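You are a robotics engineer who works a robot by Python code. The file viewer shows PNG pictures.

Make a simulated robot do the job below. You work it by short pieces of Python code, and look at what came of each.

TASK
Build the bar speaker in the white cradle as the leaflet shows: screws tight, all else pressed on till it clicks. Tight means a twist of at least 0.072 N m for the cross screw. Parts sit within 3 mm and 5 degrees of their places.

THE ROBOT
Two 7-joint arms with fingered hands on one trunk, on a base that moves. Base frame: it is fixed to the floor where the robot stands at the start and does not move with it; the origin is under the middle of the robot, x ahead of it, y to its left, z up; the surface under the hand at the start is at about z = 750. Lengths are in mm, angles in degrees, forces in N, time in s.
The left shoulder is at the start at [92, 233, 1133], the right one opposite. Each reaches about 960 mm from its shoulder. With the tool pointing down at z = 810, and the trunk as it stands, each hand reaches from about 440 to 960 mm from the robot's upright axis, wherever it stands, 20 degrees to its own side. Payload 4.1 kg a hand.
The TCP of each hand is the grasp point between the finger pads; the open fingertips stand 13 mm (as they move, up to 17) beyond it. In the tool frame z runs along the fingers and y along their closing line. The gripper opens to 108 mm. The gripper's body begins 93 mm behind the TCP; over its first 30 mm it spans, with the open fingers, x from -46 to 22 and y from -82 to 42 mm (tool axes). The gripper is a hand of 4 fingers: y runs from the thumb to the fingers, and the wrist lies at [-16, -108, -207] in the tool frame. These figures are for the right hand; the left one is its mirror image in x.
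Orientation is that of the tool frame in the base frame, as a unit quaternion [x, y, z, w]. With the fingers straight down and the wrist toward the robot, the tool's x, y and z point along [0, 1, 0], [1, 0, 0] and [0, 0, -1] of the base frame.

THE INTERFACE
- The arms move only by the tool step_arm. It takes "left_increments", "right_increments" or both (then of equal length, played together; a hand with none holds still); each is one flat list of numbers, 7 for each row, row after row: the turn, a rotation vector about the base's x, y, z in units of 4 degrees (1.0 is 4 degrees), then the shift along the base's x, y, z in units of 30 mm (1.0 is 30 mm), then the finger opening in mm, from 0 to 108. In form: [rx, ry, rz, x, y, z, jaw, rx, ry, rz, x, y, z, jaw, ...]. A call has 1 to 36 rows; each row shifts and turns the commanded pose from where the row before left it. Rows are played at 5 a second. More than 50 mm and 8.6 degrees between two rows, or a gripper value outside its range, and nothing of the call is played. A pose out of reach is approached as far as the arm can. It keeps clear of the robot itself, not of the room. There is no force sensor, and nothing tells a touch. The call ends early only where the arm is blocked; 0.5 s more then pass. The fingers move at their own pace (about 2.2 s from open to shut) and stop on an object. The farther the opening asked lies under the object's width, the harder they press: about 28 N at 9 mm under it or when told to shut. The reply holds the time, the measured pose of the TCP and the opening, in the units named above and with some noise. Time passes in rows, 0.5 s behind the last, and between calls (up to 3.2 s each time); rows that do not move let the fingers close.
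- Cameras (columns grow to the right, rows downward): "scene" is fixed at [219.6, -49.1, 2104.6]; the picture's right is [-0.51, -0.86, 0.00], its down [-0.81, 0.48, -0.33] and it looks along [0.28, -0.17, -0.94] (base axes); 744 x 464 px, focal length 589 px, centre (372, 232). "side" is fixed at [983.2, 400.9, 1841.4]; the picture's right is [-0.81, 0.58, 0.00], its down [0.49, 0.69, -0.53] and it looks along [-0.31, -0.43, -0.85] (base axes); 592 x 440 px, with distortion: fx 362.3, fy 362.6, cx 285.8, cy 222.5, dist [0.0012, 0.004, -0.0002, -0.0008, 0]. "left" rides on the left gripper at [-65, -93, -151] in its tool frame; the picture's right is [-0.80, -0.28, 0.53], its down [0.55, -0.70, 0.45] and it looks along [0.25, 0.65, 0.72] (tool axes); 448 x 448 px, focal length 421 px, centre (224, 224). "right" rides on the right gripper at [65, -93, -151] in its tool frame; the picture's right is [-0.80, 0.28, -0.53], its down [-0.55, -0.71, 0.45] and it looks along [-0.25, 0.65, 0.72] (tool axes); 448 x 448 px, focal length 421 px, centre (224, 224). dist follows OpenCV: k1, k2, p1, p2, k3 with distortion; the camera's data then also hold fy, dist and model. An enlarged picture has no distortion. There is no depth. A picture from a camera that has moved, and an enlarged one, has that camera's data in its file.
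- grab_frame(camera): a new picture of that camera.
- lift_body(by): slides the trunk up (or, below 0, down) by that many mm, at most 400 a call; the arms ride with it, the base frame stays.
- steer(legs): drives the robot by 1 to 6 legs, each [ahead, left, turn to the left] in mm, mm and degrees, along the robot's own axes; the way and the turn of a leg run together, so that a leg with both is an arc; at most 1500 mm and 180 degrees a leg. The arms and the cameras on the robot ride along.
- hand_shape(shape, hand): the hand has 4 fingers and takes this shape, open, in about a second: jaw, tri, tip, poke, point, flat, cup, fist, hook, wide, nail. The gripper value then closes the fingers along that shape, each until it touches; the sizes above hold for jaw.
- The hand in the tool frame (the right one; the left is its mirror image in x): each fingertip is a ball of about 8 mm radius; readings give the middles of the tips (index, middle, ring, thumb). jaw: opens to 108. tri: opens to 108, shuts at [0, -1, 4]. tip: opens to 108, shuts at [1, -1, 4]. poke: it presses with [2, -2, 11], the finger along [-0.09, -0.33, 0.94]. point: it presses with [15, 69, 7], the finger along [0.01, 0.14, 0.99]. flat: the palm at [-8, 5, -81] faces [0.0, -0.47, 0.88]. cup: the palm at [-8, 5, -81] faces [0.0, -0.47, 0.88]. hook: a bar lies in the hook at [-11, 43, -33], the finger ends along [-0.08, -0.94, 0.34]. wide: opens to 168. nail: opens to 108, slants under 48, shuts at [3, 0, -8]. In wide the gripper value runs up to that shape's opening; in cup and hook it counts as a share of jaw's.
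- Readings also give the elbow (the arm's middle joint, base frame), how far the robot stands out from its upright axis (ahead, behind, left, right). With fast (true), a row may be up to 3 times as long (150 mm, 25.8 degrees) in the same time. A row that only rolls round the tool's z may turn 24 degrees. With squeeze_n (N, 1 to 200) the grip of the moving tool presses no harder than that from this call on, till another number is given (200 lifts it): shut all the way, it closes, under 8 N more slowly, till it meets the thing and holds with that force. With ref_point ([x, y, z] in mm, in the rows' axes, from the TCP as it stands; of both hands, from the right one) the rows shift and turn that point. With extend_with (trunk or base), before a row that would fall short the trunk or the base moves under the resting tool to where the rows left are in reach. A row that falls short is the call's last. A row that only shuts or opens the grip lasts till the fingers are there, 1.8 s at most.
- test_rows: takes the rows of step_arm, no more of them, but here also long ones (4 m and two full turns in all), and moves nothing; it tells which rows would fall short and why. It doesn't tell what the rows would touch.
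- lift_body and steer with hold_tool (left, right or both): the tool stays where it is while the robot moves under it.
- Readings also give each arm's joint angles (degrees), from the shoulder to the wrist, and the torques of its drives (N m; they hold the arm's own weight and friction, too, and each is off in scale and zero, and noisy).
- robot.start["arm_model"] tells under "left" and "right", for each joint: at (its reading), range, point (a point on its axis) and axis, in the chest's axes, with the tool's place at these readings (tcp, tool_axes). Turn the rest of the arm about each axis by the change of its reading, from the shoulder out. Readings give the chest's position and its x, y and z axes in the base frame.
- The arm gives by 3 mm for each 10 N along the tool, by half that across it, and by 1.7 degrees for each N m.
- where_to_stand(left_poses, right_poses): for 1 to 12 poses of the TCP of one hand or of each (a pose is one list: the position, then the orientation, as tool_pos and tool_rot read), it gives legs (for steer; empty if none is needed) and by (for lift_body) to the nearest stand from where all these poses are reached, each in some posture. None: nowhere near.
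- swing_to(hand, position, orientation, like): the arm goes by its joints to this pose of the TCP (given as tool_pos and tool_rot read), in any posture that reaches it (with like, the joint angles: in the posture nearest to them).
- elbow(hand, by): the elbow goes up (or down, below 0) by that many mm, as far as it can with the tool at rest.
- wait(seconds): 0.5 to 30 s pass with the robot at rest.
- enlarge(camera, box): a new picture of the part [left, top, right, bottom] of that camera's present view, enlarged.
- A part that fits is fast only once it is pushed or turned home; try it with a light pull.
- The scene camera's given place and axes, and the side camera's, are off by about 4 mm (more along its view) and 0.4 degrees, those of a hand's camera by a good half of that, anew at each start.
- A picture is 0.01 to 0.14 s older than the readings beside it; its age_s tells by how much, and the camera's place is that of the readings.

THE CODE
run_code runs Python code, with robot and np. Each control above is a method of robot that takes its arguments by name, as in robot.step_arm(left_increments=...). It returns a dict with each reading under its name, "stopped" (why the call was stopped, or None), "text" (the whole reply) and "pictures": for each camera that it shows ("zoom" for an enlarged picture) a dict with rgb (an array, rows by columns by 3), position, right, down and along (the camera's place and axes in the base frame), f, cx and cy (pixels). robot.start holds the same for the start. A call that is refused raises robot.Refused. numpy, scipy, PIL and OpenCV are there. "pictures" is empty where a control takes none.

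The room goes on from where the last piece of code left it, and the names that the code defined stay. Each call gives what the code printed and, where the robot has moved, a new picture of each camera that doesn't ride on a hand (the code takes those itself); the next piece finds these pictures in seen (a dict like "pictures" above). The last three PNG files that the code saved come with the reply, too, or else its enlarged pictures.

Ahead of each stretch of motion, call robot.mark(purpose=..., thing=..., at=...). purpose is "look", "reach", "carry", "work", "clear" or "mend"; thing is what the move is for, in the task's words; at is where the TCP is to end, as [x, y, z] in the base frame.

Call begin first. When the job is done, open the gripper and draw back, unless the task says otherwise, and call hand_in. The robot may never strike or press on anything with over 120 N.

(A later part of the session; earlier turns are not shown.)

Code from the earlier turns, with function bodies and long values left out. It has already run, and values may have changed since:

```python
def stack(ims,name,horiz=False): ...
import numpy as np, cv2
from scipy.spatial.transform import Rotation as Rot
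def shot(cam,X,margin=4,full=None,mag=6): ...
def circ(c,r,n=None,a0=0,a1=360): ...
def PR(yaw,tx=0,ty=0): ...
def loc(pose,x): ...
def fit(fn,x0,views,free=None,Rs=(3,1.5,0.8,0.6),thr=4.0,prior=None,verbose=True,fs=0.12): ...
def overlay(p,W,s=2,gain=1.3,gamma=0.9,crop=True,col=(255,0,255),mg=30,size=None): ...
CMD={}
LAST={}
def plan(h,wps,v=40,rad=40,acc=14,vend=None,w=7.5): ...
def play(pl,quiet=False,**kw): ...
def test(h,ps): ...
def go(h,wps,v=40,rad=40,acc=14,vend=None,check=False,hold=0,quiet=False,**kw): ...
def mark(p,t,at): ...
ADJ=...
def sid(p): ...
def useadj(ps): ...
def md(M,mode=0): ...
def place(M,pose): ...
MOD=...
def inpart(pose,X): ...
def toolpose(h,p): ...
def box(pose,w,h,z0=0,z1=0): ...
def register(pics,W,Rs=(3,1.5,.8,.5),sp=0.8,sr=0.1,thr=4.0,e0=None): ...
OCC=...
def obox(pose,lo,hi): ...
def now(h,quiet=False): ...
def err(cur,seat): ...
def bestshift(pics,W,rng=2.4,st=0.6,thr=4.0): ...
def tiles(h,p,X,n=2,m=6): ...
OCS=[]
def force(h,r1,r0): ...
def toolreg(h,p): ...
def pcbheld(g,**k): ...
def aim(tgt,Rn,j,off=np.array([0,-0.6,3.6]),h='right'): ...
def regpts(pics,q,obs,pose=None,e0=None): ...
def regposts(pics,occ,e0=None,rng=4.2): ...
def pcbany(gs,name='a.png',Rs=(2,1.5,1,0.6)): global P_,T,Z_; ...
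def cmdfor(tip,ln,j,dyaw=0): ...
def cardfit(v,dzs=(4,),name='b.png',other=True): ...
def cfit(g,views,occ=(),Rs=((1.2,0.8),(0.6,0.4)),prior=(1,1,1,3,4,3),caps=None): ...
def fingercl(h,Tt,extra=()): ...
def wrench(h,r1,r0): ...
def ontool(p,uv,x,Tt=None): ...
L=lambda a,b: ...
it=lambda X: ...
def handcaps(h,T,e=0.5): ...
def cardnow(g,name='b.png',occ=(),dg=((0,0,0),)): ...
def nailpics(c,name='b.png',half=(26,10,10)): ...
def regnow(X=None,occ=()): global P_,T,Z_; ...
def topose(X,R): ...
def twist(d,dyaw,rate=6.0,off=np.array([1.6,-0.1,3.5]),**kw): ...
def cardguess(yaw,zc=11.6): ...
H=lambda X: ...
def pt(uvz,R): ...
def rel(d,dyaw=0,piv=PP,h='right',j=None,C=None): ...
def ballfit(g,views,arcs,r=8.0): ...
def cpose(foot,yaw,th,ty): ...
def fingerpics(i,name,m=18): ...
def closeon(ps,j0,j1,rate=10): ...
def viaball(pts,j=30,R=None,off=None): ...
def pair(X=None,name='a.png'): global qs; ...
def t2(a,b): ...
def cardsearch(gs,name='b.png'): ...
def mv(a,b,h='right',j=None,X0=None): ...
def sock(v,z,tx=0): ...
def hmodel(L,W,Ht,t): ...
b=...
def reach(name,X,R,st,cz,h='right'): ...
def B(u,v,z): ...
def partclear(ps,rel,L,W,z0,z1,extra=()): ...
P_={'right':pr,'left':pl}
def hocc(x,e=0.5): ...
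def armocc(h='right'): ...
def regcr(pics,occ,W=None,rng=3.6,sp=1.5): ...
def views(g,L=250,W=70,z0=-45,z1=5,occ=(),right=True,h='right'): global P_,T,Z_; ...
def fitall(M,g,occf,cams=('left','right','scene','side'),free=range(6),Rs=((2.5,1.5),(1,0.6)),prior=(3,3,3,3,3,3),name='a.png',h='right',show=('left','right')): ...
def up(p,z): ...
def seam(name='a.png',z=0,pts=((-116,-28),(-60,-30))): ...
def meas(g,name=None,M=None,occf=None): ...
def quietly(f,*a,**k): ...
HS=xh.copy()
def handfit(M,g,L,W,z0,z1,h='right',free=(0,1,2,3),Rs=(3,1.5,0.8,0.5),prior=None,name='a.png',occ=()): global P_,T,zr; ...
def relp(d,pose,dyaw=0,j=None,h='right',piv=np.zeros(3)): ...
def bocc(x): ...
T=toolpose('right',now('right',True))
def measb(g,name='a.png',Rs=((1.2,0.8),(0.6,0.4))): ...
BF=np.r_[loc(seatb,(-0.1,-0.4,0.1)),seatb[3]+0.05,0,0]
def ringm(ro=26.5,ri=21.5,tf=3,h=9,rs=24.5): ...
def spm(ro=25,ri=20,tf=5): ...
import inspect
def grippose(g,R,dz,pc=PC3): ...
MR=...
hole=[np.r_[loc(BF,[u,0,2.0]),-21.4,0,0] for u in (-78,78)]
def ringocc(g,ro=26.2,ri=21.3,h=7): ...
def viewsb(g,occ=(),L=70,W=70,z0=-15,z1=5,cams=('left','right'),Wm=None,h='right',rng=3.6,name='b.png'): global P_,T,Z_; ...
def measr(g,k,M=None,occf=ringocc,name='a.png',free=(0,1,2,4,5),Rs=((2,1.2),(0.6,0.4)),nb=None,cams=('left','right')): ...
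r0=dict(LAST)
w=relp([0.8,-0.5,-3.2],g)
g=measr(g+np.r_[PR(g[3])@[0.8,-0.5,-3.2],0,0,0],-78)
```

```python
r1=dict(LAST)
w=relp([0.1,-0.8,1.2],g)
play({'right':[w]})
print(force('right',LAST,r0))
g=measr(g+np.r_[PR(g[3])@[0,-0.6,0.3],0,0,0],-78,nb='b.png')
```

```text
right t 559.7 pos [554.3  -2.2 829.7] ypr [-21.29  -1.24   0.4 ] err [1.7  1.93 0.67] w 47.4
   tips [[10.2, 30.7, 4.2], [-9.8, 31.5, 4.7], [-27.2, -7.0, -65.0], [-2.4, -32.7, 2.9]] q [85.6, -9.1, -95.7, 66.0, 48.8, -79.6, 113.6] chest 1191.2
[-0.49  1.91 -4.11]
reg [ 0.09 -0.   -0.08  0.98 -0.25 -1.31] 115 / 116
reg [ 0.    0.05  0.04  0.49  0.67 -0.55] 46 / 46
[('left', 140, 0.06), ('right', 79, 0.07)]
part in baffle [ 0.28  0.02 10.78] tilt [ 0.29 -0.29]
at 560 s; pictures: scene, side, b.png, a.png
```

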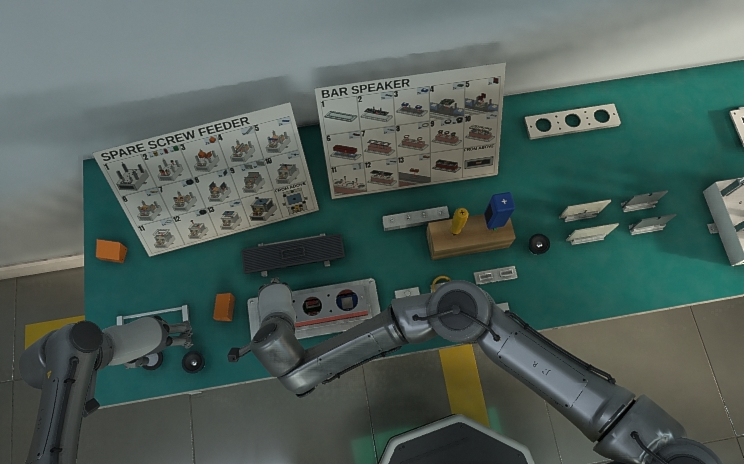

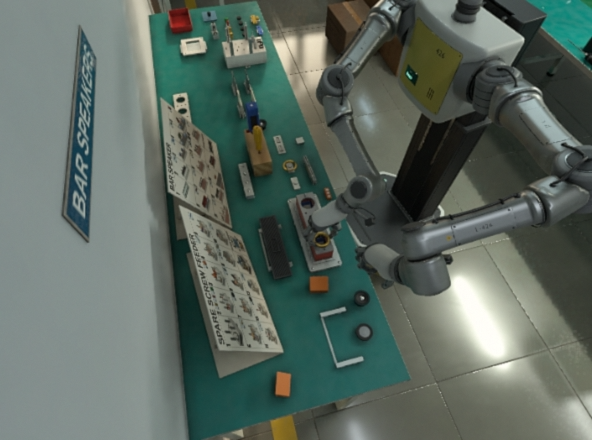

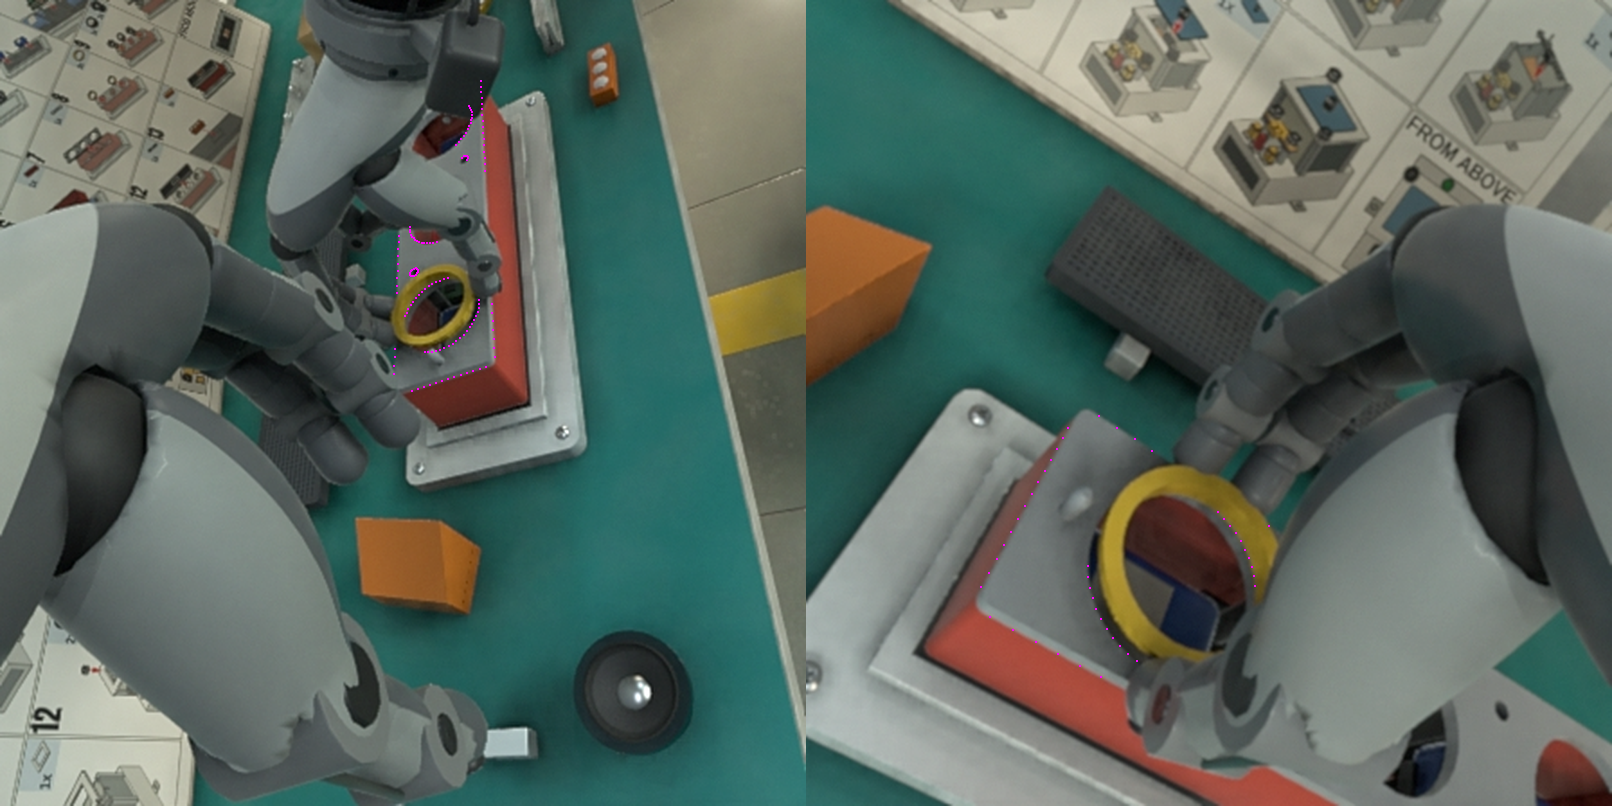

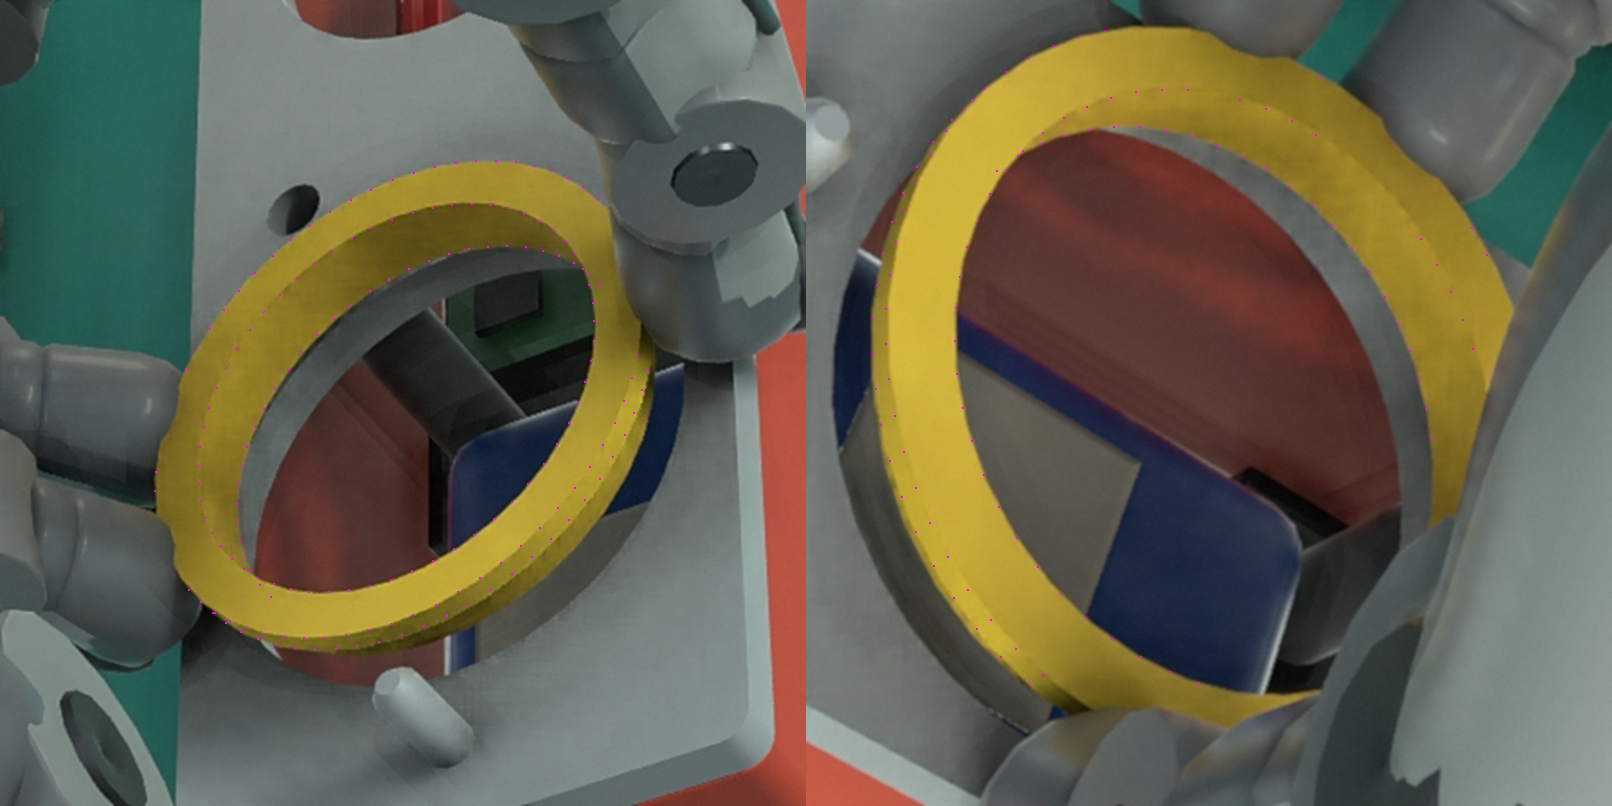

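```python
w=relp([-0.2,0,-3.2],g)
go('right',[w],v=2,vend=1.5)
print(force('right',LAST,r0))
g=measr(g+np.r_[PR(g[3])@[0,0,-1.5],0,0,0],-78)
```

```text
right t 560.6 pos [554.7  -2.6 829.5] ypr [-21.35  -1.53   0.21] err [2.03 1.34 3.67] w 46.4
   tips [[10.2, 30.7, 4.2], [-9.0, 30.0, 3.7], [-27.2, -7.0, -65.0], [-2.4, -32.7, 2.9]] q [85.5, -9.3, -95.8, 65.7, 48.5, -79.5, 113.6] chest 1191.3
[-0.84  2.46 -9.66]
reg [ 0.09 -0.01 -0.09  0.97 -0.29 -1.18] 97 / 97
reg [-0.01  0.03 -0.04  0.33 -0.24 -0.06] 26 / 26
[('left', 145, 0.07), ('right', 85, 0.06)]
part in baffle [0.12 0.25 9.97] tilt [ 1.52 -1.95]
at 561 s; pictures: scene, side, a.png
```

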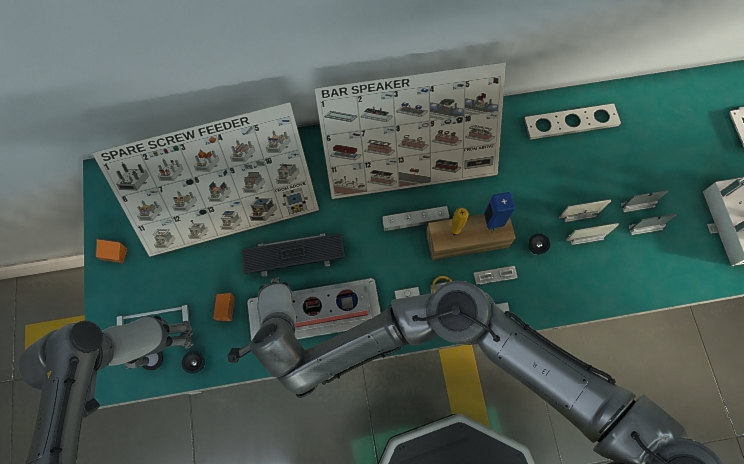

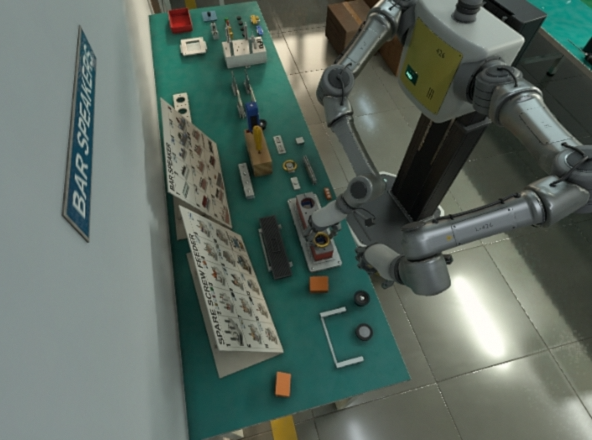

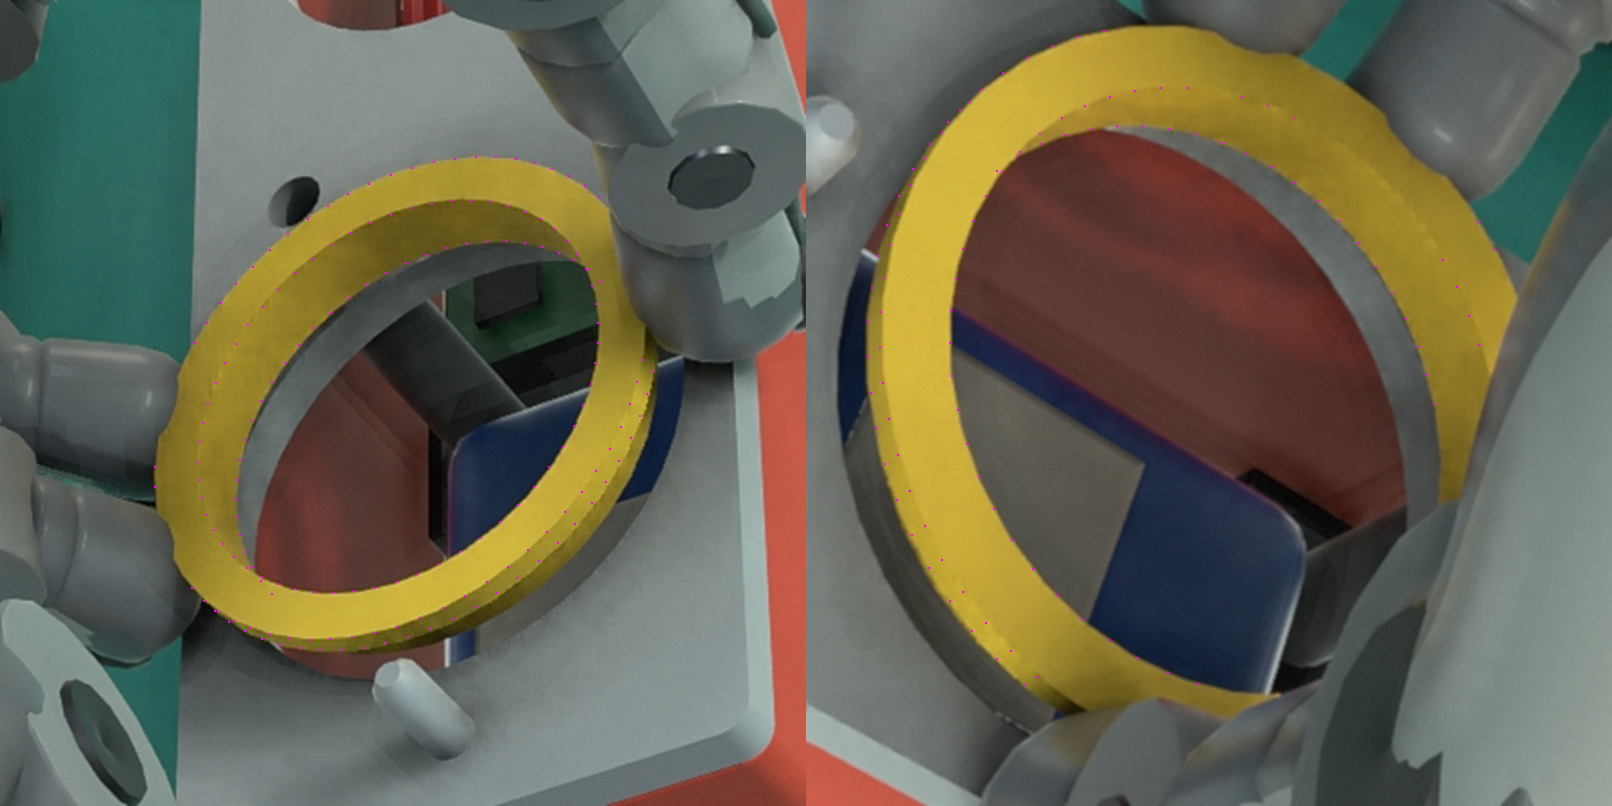

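```python
w=relp([0,0,3.0],g)
mark('clear','yellow ring',w[0])
play({'right':[w,w,(w[0],w[1],56),(w[0],w[1],56)]})
print(force('right',LAST,r0))
g=measr(hole[0],-78)
```

```text
right t 562.3 pos [554.2  -2.4 829.7] ypr [-21.35  -1.08   0.37] err [1.53 1.54 0.87] w 55.6
   tips [[10.0, 34.5, 5.0], [-9.5, 34.8, 3.9], [-27.0, -8.7, -61.1], [-3.0, -35.9, 3.0]] q [85.5, -9.1, -95.5, 66.0, 48.7, -79.6, 113.5] chest 1191.2
[-0.54  1.96 -1.74]
reg [ 0.07 -0.01 -0.07  0.78 -0.22 -1.47] 91 / 91
reg [-0.01  0.01  0.    0.13 -0.51 -0.41] 28 / 28
[('left', 156, 0.07), ('right', 109, 0.1)]
part in baffle [ 1.19 -0.4   4.4 ] tilt [-3.2  -8.17]
at 562 s; pictures: scene, side, a.png
```

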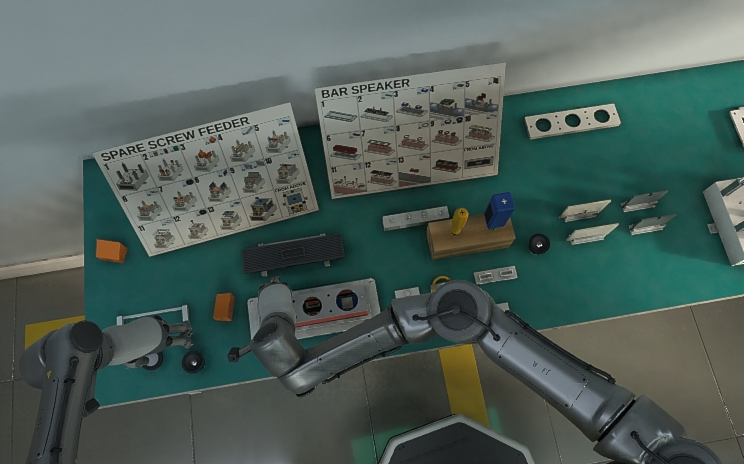

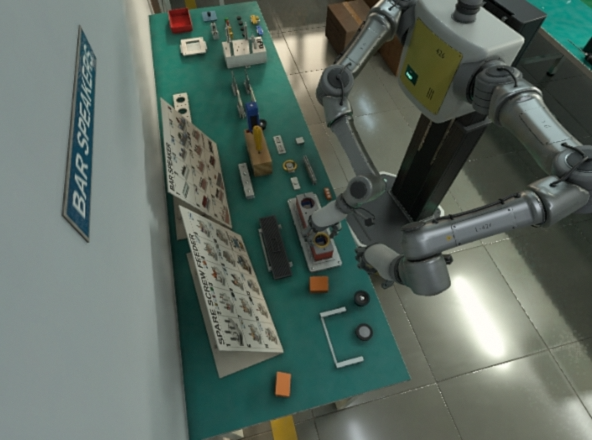

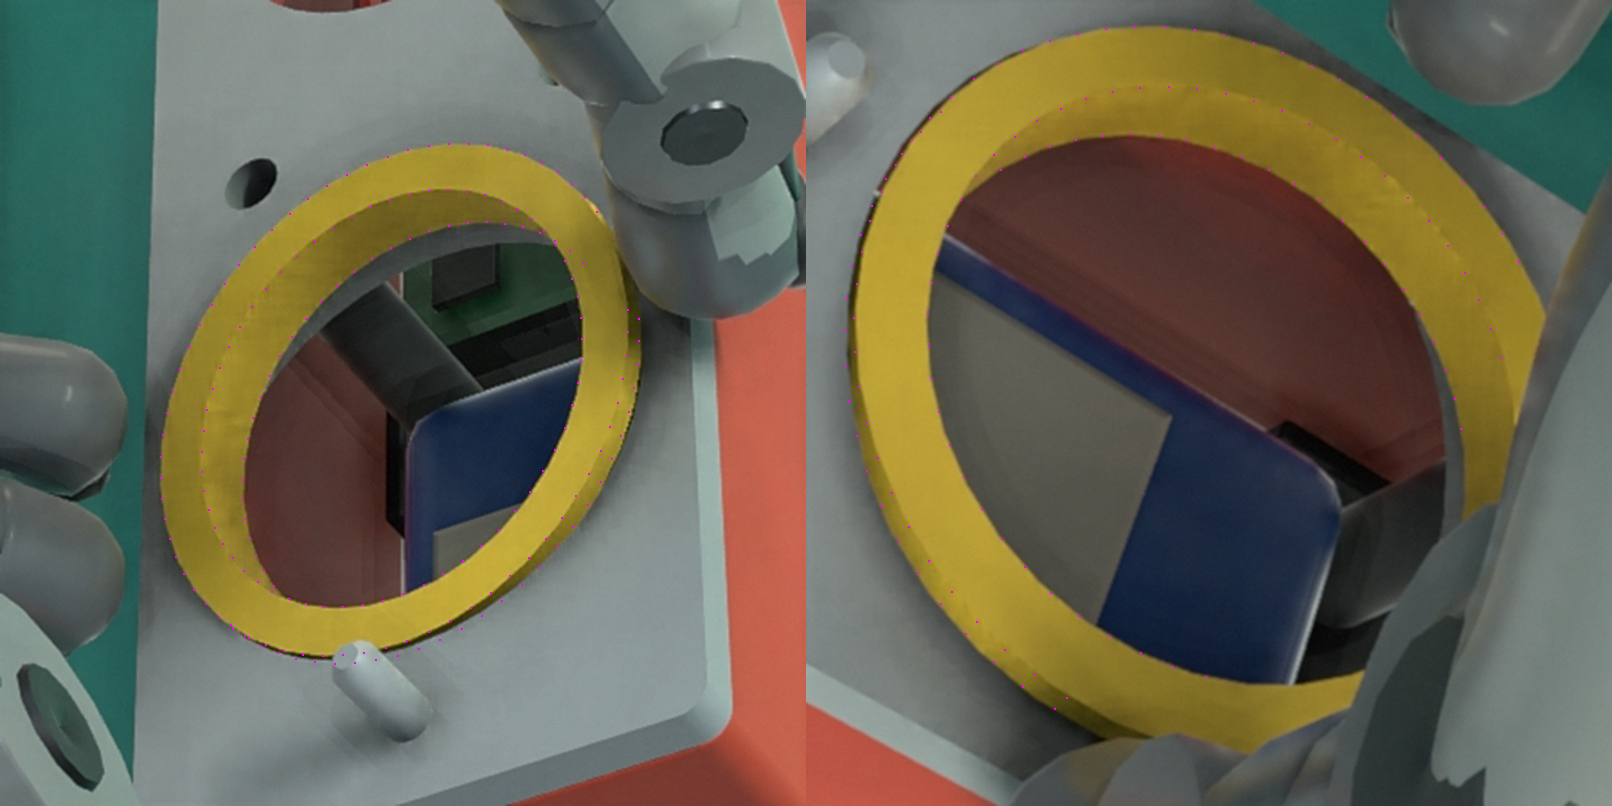

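```python
def tipsb(pose,h='right'): return inpart(pose,np.array(LAST[h+'_fingertips'])@T[1].T+T[0])
H0=np.r_[loc(BF,[-78,0,0]),BF[3:]]
print(tipsb(H0).round(1))
d=np.array([-0.93,0.36,0]);c=np.array([1.19,-0.4,0])
idx=np.array([10.0,45.5,4.3])
tgt=loc(H0,c+10.3*d+[0,0,-4.0])
w=aim(tgt,T[1],76,off=idx);X=CMD['right'][0]
ps=plan('right',[(X+[0,0,13],None,60),(np.r_[w[0][:2],X[2]+13],w[1],76),w],v=14,rad=6,vend=3)
print(test('right',ps),len(ps),w[0]-X)
mark('mend','yellow ring',w[0]);play({'right':ps},squeeze_n=200)
g=measr(g,-78);print(tipsb(H0).round(1))
```

```text
[[ -9.3  34.3   7.1]
 [ 10.2  34.6   8.1]
 [ 28.  -10.2  72.1]
 [  3.5 -36.1   7.7]]
every row is in reach
right fingertips at the last pose, as now bent (base frame): [[551.0, 8.0, 815.0], [544.0, -10.0, 815.0], [496.0, -11.0, 878.0], [480.0, 21.0, 814.0]] 7 [-39.5   14.31 -12.  ]
right t 564.1 pos [515.8  12.5 816.8] ypr [-21.19  -1.18   0.3 ] err [ 2.63  2.14 -0.03] w 76.1
   tips [[9.8, 44.8, 3.7], [-8.6, 45.6, 3.2], [-26.7, -8.3, -60.0], [-5.2, -44.8, 3.6]] q [84.2, -10.0, -96.5, 71.3, 47.1, -83.3, 118.7] chest 1194.1
reg [ 0.05 -0.01 -0.03  1.07  0.1  -1.23] 65 / 65
reg [ 0.   -0.01 -0.04 -0.26 -0.97  0.18] 30 / 30
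[('left', 62, 0.15), ('right', 42, 0.12)]
part in baffle [ 0.9  -0.11  5.81] tilt [ 4.52 -7.18]
[[ -9.    2.3  -3.9]
 [  9.5   3.1  -3.5]
 [ 27.9 -52.1  58.5]
 [  5.9 -87.3  -5.6]]
at 564 s; pictures: scene, side, a.png
```

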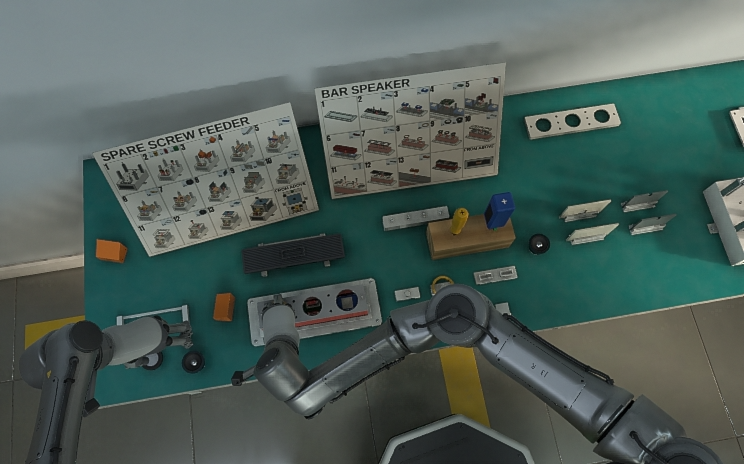

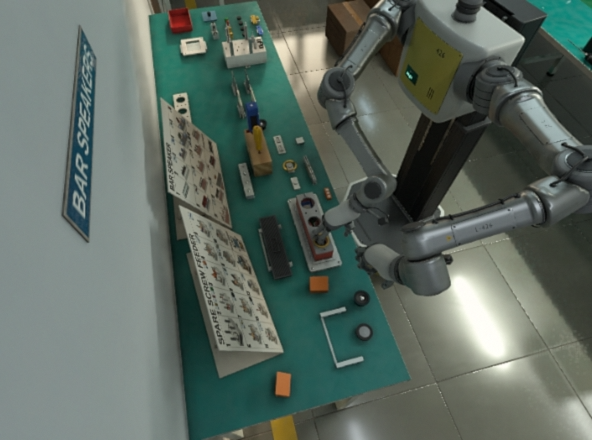

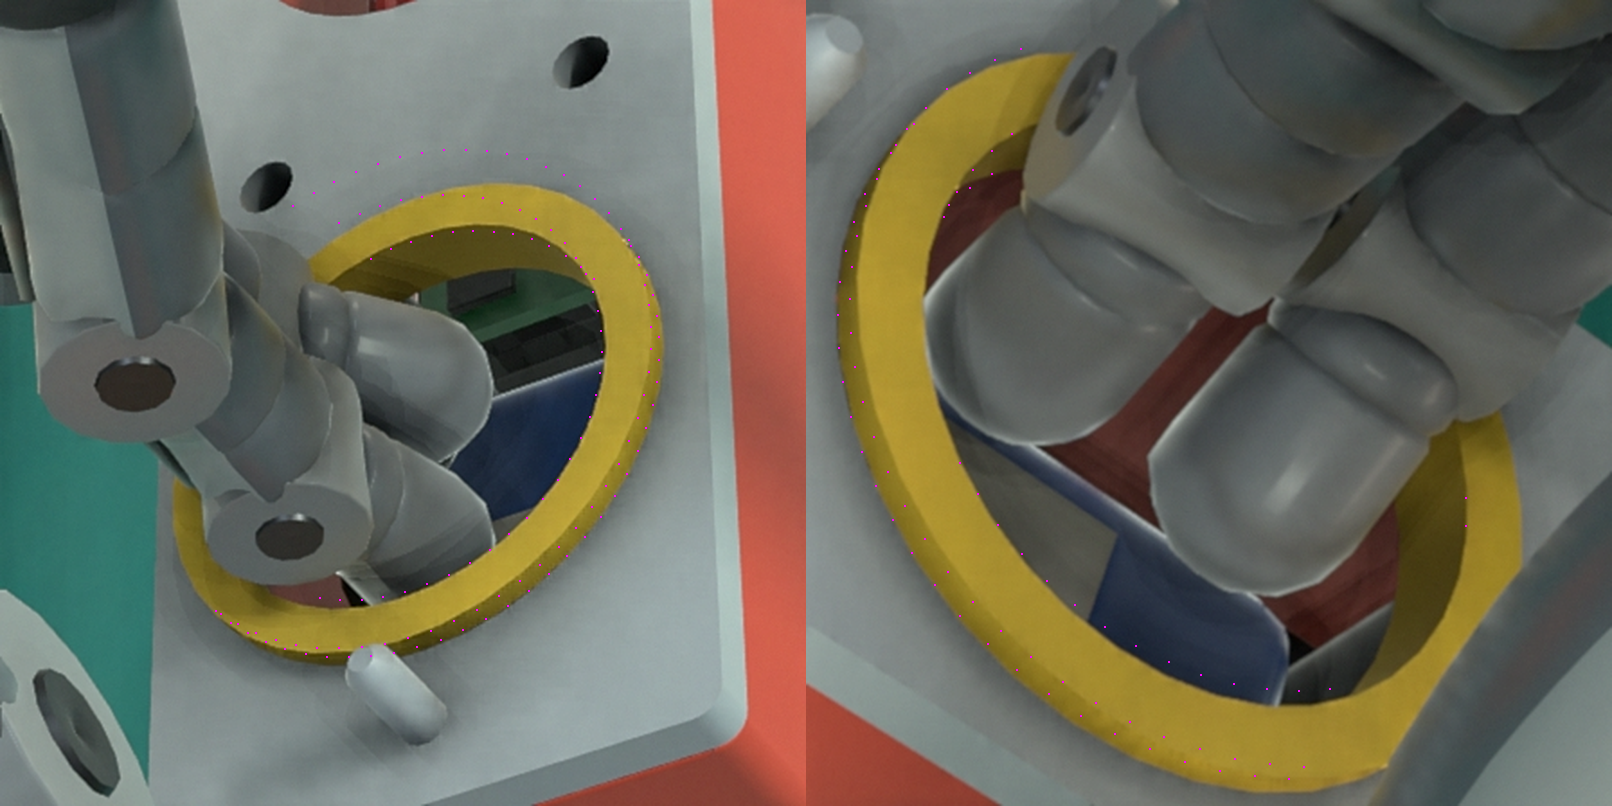

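```python
g=measr(hole[0],-78,nb='b.png');print(tipsb(H0).round(1))
```

```text
reg [ 0.05 -0.01 -0.03  1.06  0.1  -1.23] 62 / 62
reg [ 0.   -0.01 -0.04 -0.28 -0.96  0.21] 28 / 28
[('left', 121, 0.05), ('right', 76, 0.07)]
part in baffle [1.12 0.42 2.47] tilt [-0.11  0.23]
[[ -9.    2.3  -3.9]
 [  9.5   3.   -3.5]
 [ 27.9 -52.1  58.5]
 [  5.9 -87.3  -5.6]]
at 564 s; pictures: b.png, a.png
```

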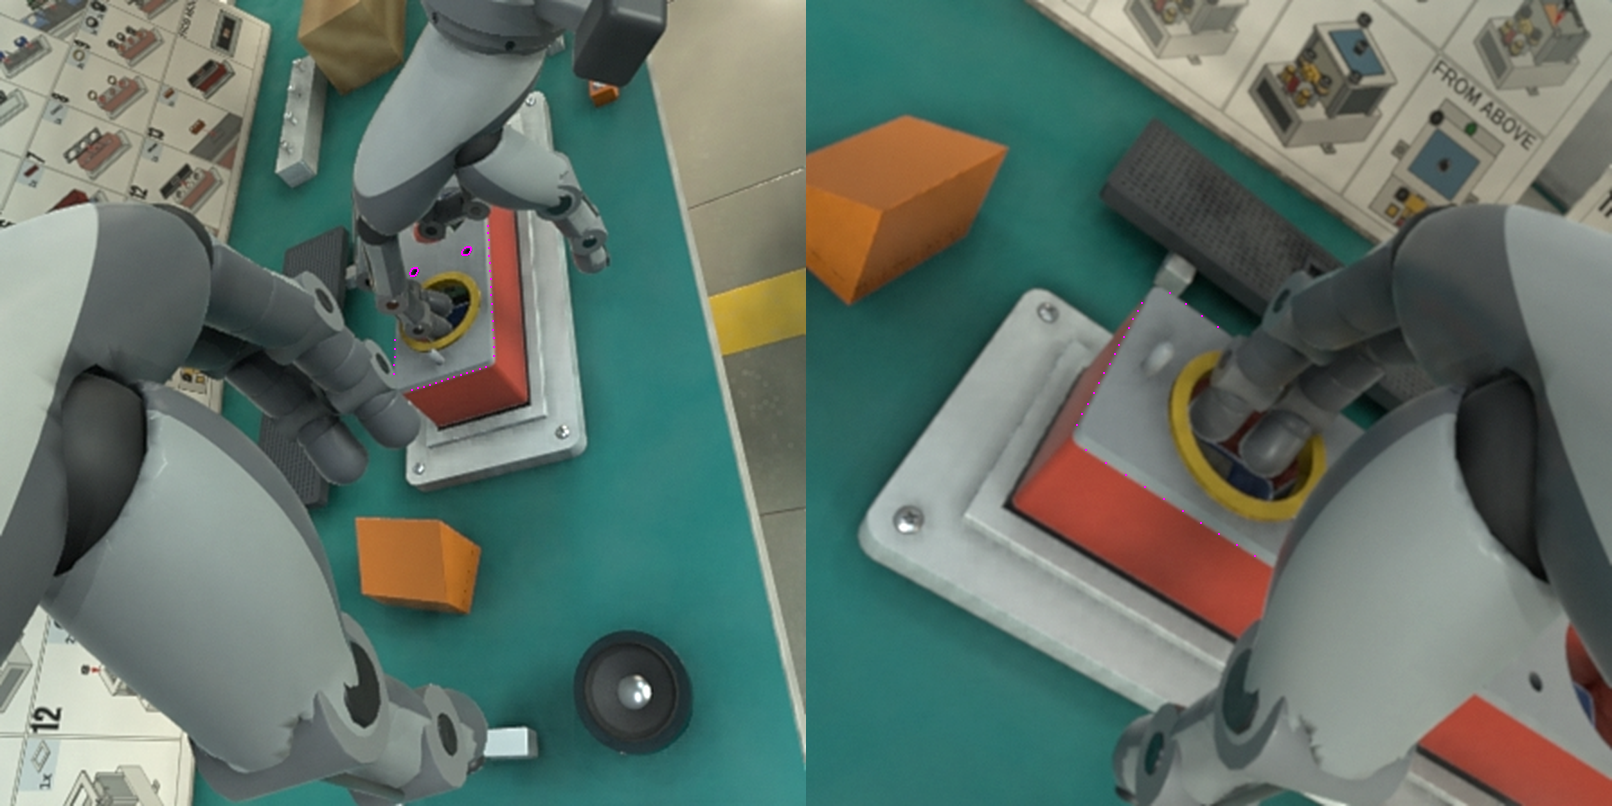

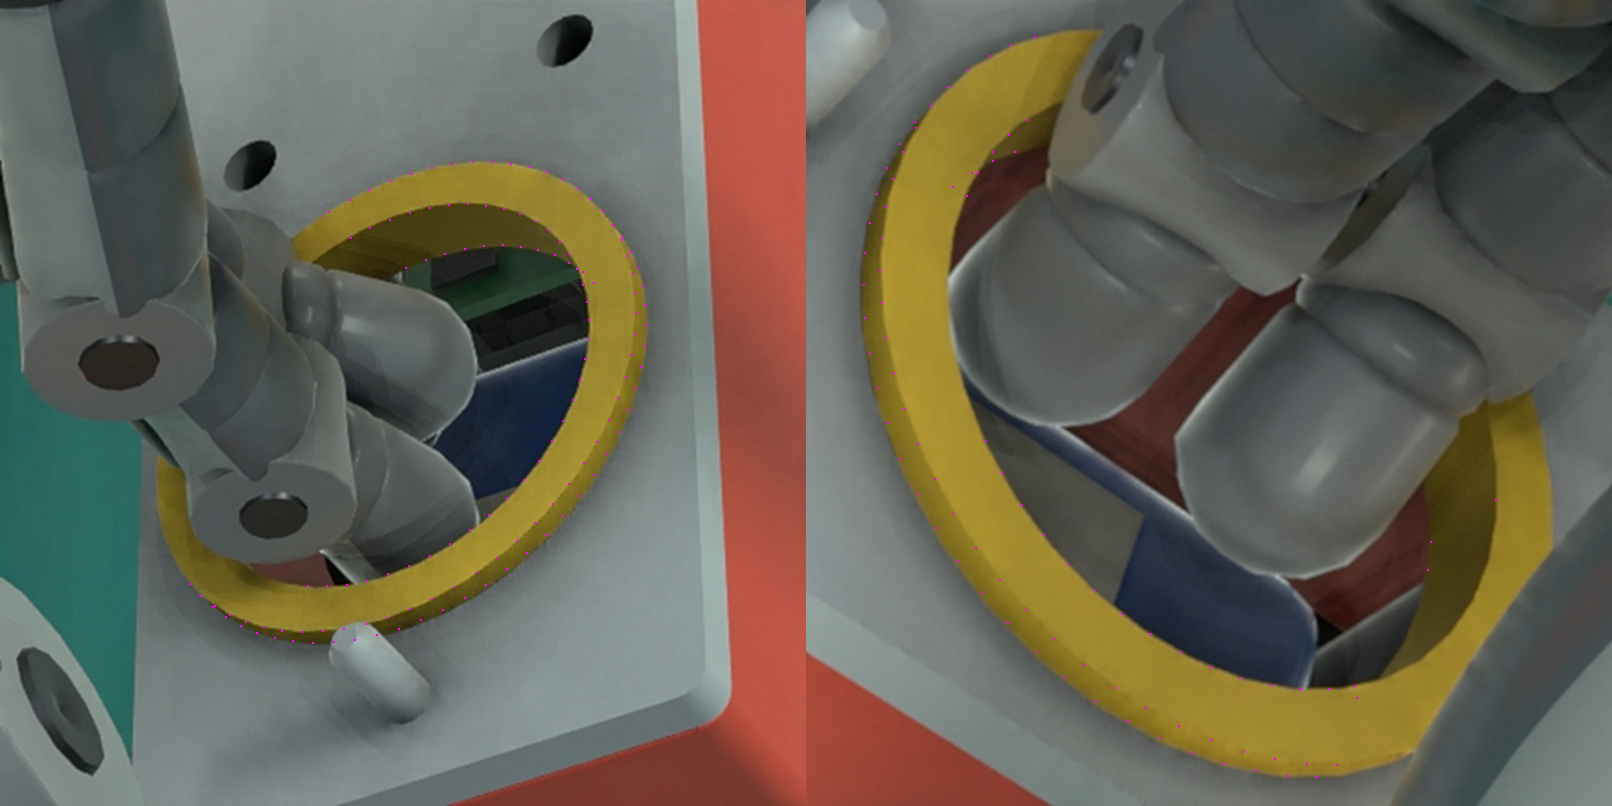

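```python
tgt=loc(H0,[0.5,0,15.5])
w=aim(tgt,T[1],33,off=np.array([-0.5,-0.6,3.5]));X=CMD['right'][0]
ps=plan('right',[(X+[0,0,21],None,76),(w[0]+[0,0,2],w[1],45),w],v=14,rad=6,vend=3)
ps=[(p[0],p[1],76 if p[0][2]<X[2]+17 and i<3 else p[2]) for i,p in enumerate(ps)]+[w]*2
print([(np.round(p[0]-X,0).tolist(),round(p[2])) for p in ps])
print(test('right',ps),len(ps))
mark('reach','yellow ring',w[0]);play({'right':ps})
g=measr(g,-78,nb='b.png');print(tipsb(H0).round(1))
```

```text
[([0.0, 0.0, 11.0], 76), ([5.0, -2.0, 21.0], 72), ([18.0, -7.0, 21.0], 62), ([30.0, -11.0, 22.0], 53), ([40.0, -15.0, 22.0], 44), ([41.0, -15.0, 20.0], 33), ([41.0, -15.0, 20.0], 33), ([41.0, -15.0, 20.0], 33)]
every row is in reach
right fingertips at the last pose, as now bent (base frame): [[601.0, -11.0, 835.0], [595.0, -29.0, 835.0], [537.0, -26.0, 898.0], [511.0, 8.0, 834.0]] 8
right t 566.2 pos [555.3  -3.6 838.3] ypr [-21.29  -1.09   0.37] err [1.63 0.89 1.35] w 32.7
   tips [[8.2, 22.3, 4.5], [-8.9, 22.6, 4.2], [-26.7, -8.3, -60.0], [-1.0, -22.9, 3.8]] q [86.0, -8.7, -94.8, 66.7, 49.0, -80.2, 113.3] chest 1194.3
reg [ 0.05 -0.01 -0.04  1.08  0.07 -1.24] 127 / 127
reg [-0.04  0.05  0.01 -0.32 -0.14  0.35] 43 / 43
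[('left', 118, 0.08), ('right', 92, 0.06)]
part in baffle [1.09 0.31 2.57] tilt [-0.28  0.18]
[[ -7.6  22.9  15.8]
 [  9.5  23.2  16. ]
 [ 27.7  -8.9  79.5]
 [  1.5 -22.3  15.6]]
at 566 s; pictures: scene, side, b.png, a.png
```

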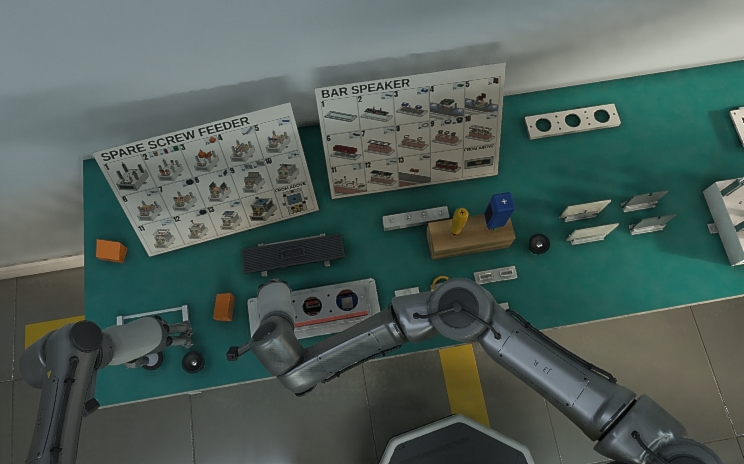

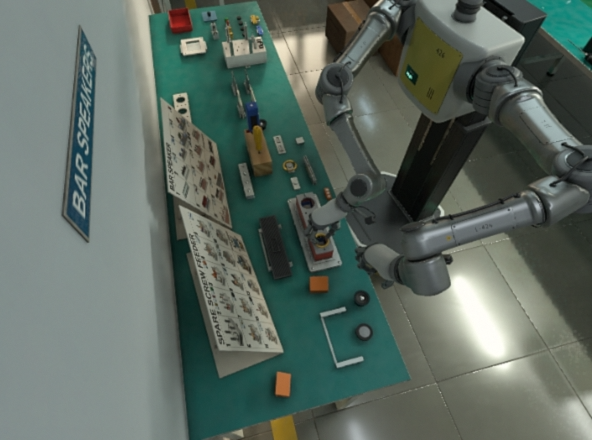

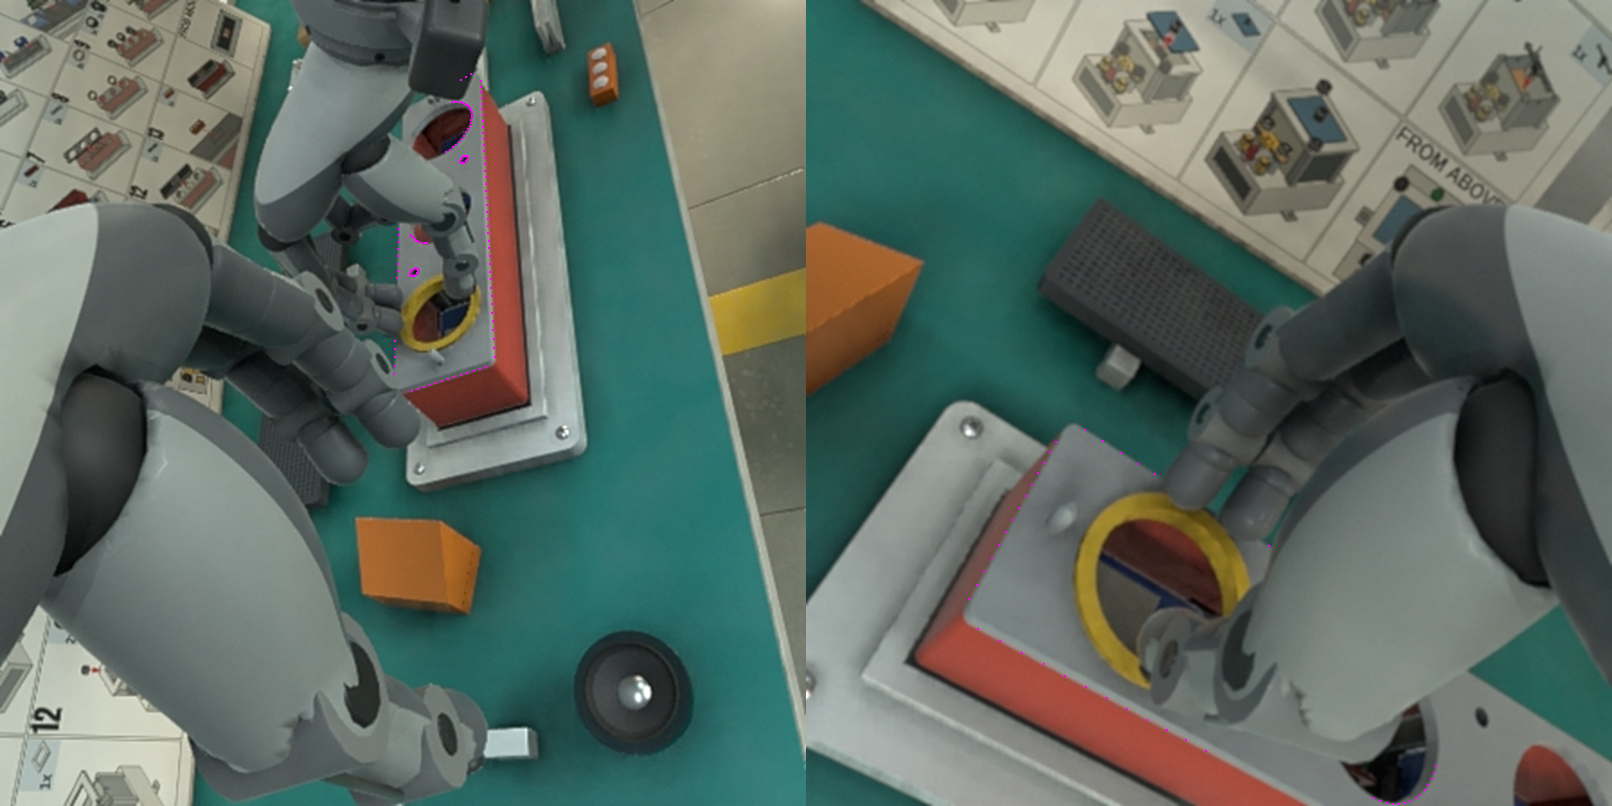

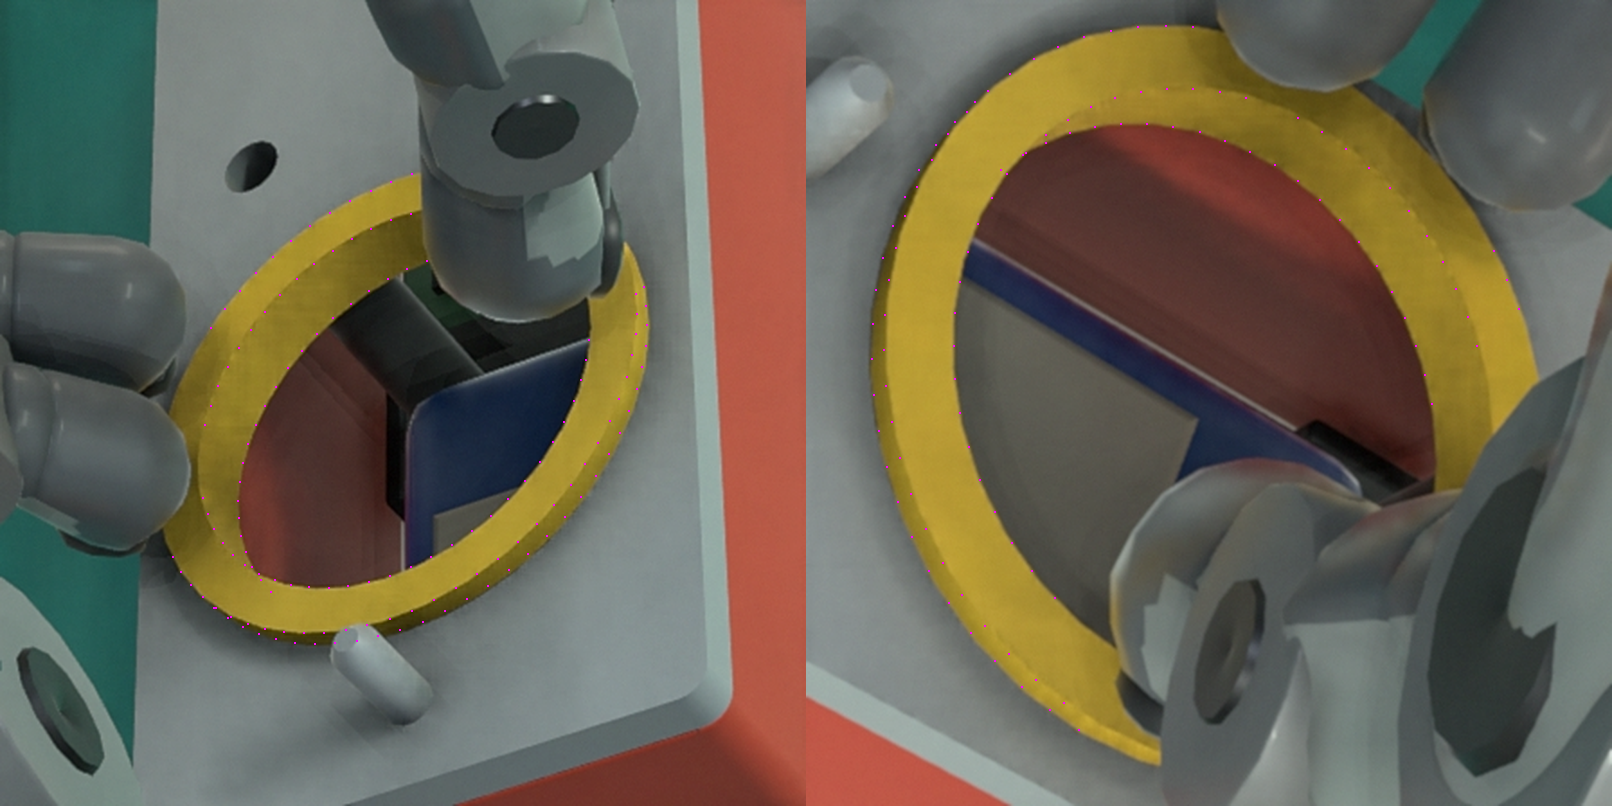

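```python
r0=dict(LAST);g0=g.copy()
zl0=shot('left',box(g,56,56,-3,3),full=P_['left'])
w=relp([0,0,-7.0],g)
mark('work','yellow ring',w[0])
go('right',[w],v=2,vend=1.5,hold=1)
print(force('right',LAST,r0))
g=measr(g,-78);print(tipsb(H0).round(1))
```

```text
right t 567.7 pos [555.9  -3.2 833. ] ypr [-21.35  -1.24   0.4 ] err [2.23 1.29 3.05] w 32.7
   tips [[9.1, 23.9, 3.6], [-10.4, 23.6, 3.8], [-26.7, -8.3, -60.0], [-1.8, -25.9, 2.9]] q [85.5, -9.2, -95.3, 65.7, 48.6, -79.7, 113.2] chest 1194.4
[-0.96  1.2  -5.39]
reg [ 0.04 -0.01 -0.06  1.14  0.2  -1.15] 105 / 105
reg [-0.03  0.04 -0.02 -0.34 -1.05 -0.5 ] 38 / 38
[('left', 115, 0.09), ('right', 90, 0.07)]
part in baffle [1.06 0.3  2.56] tilt [-0.29  0.23]
[[ -9.   24.7  11.5]
 [ 10.5  24.4  11.2]
 [ 27.2  -8.9  74.1]
 [  1.8 -25.1  11. ]]
at 568 s; pictures: scene, side, a.png
```

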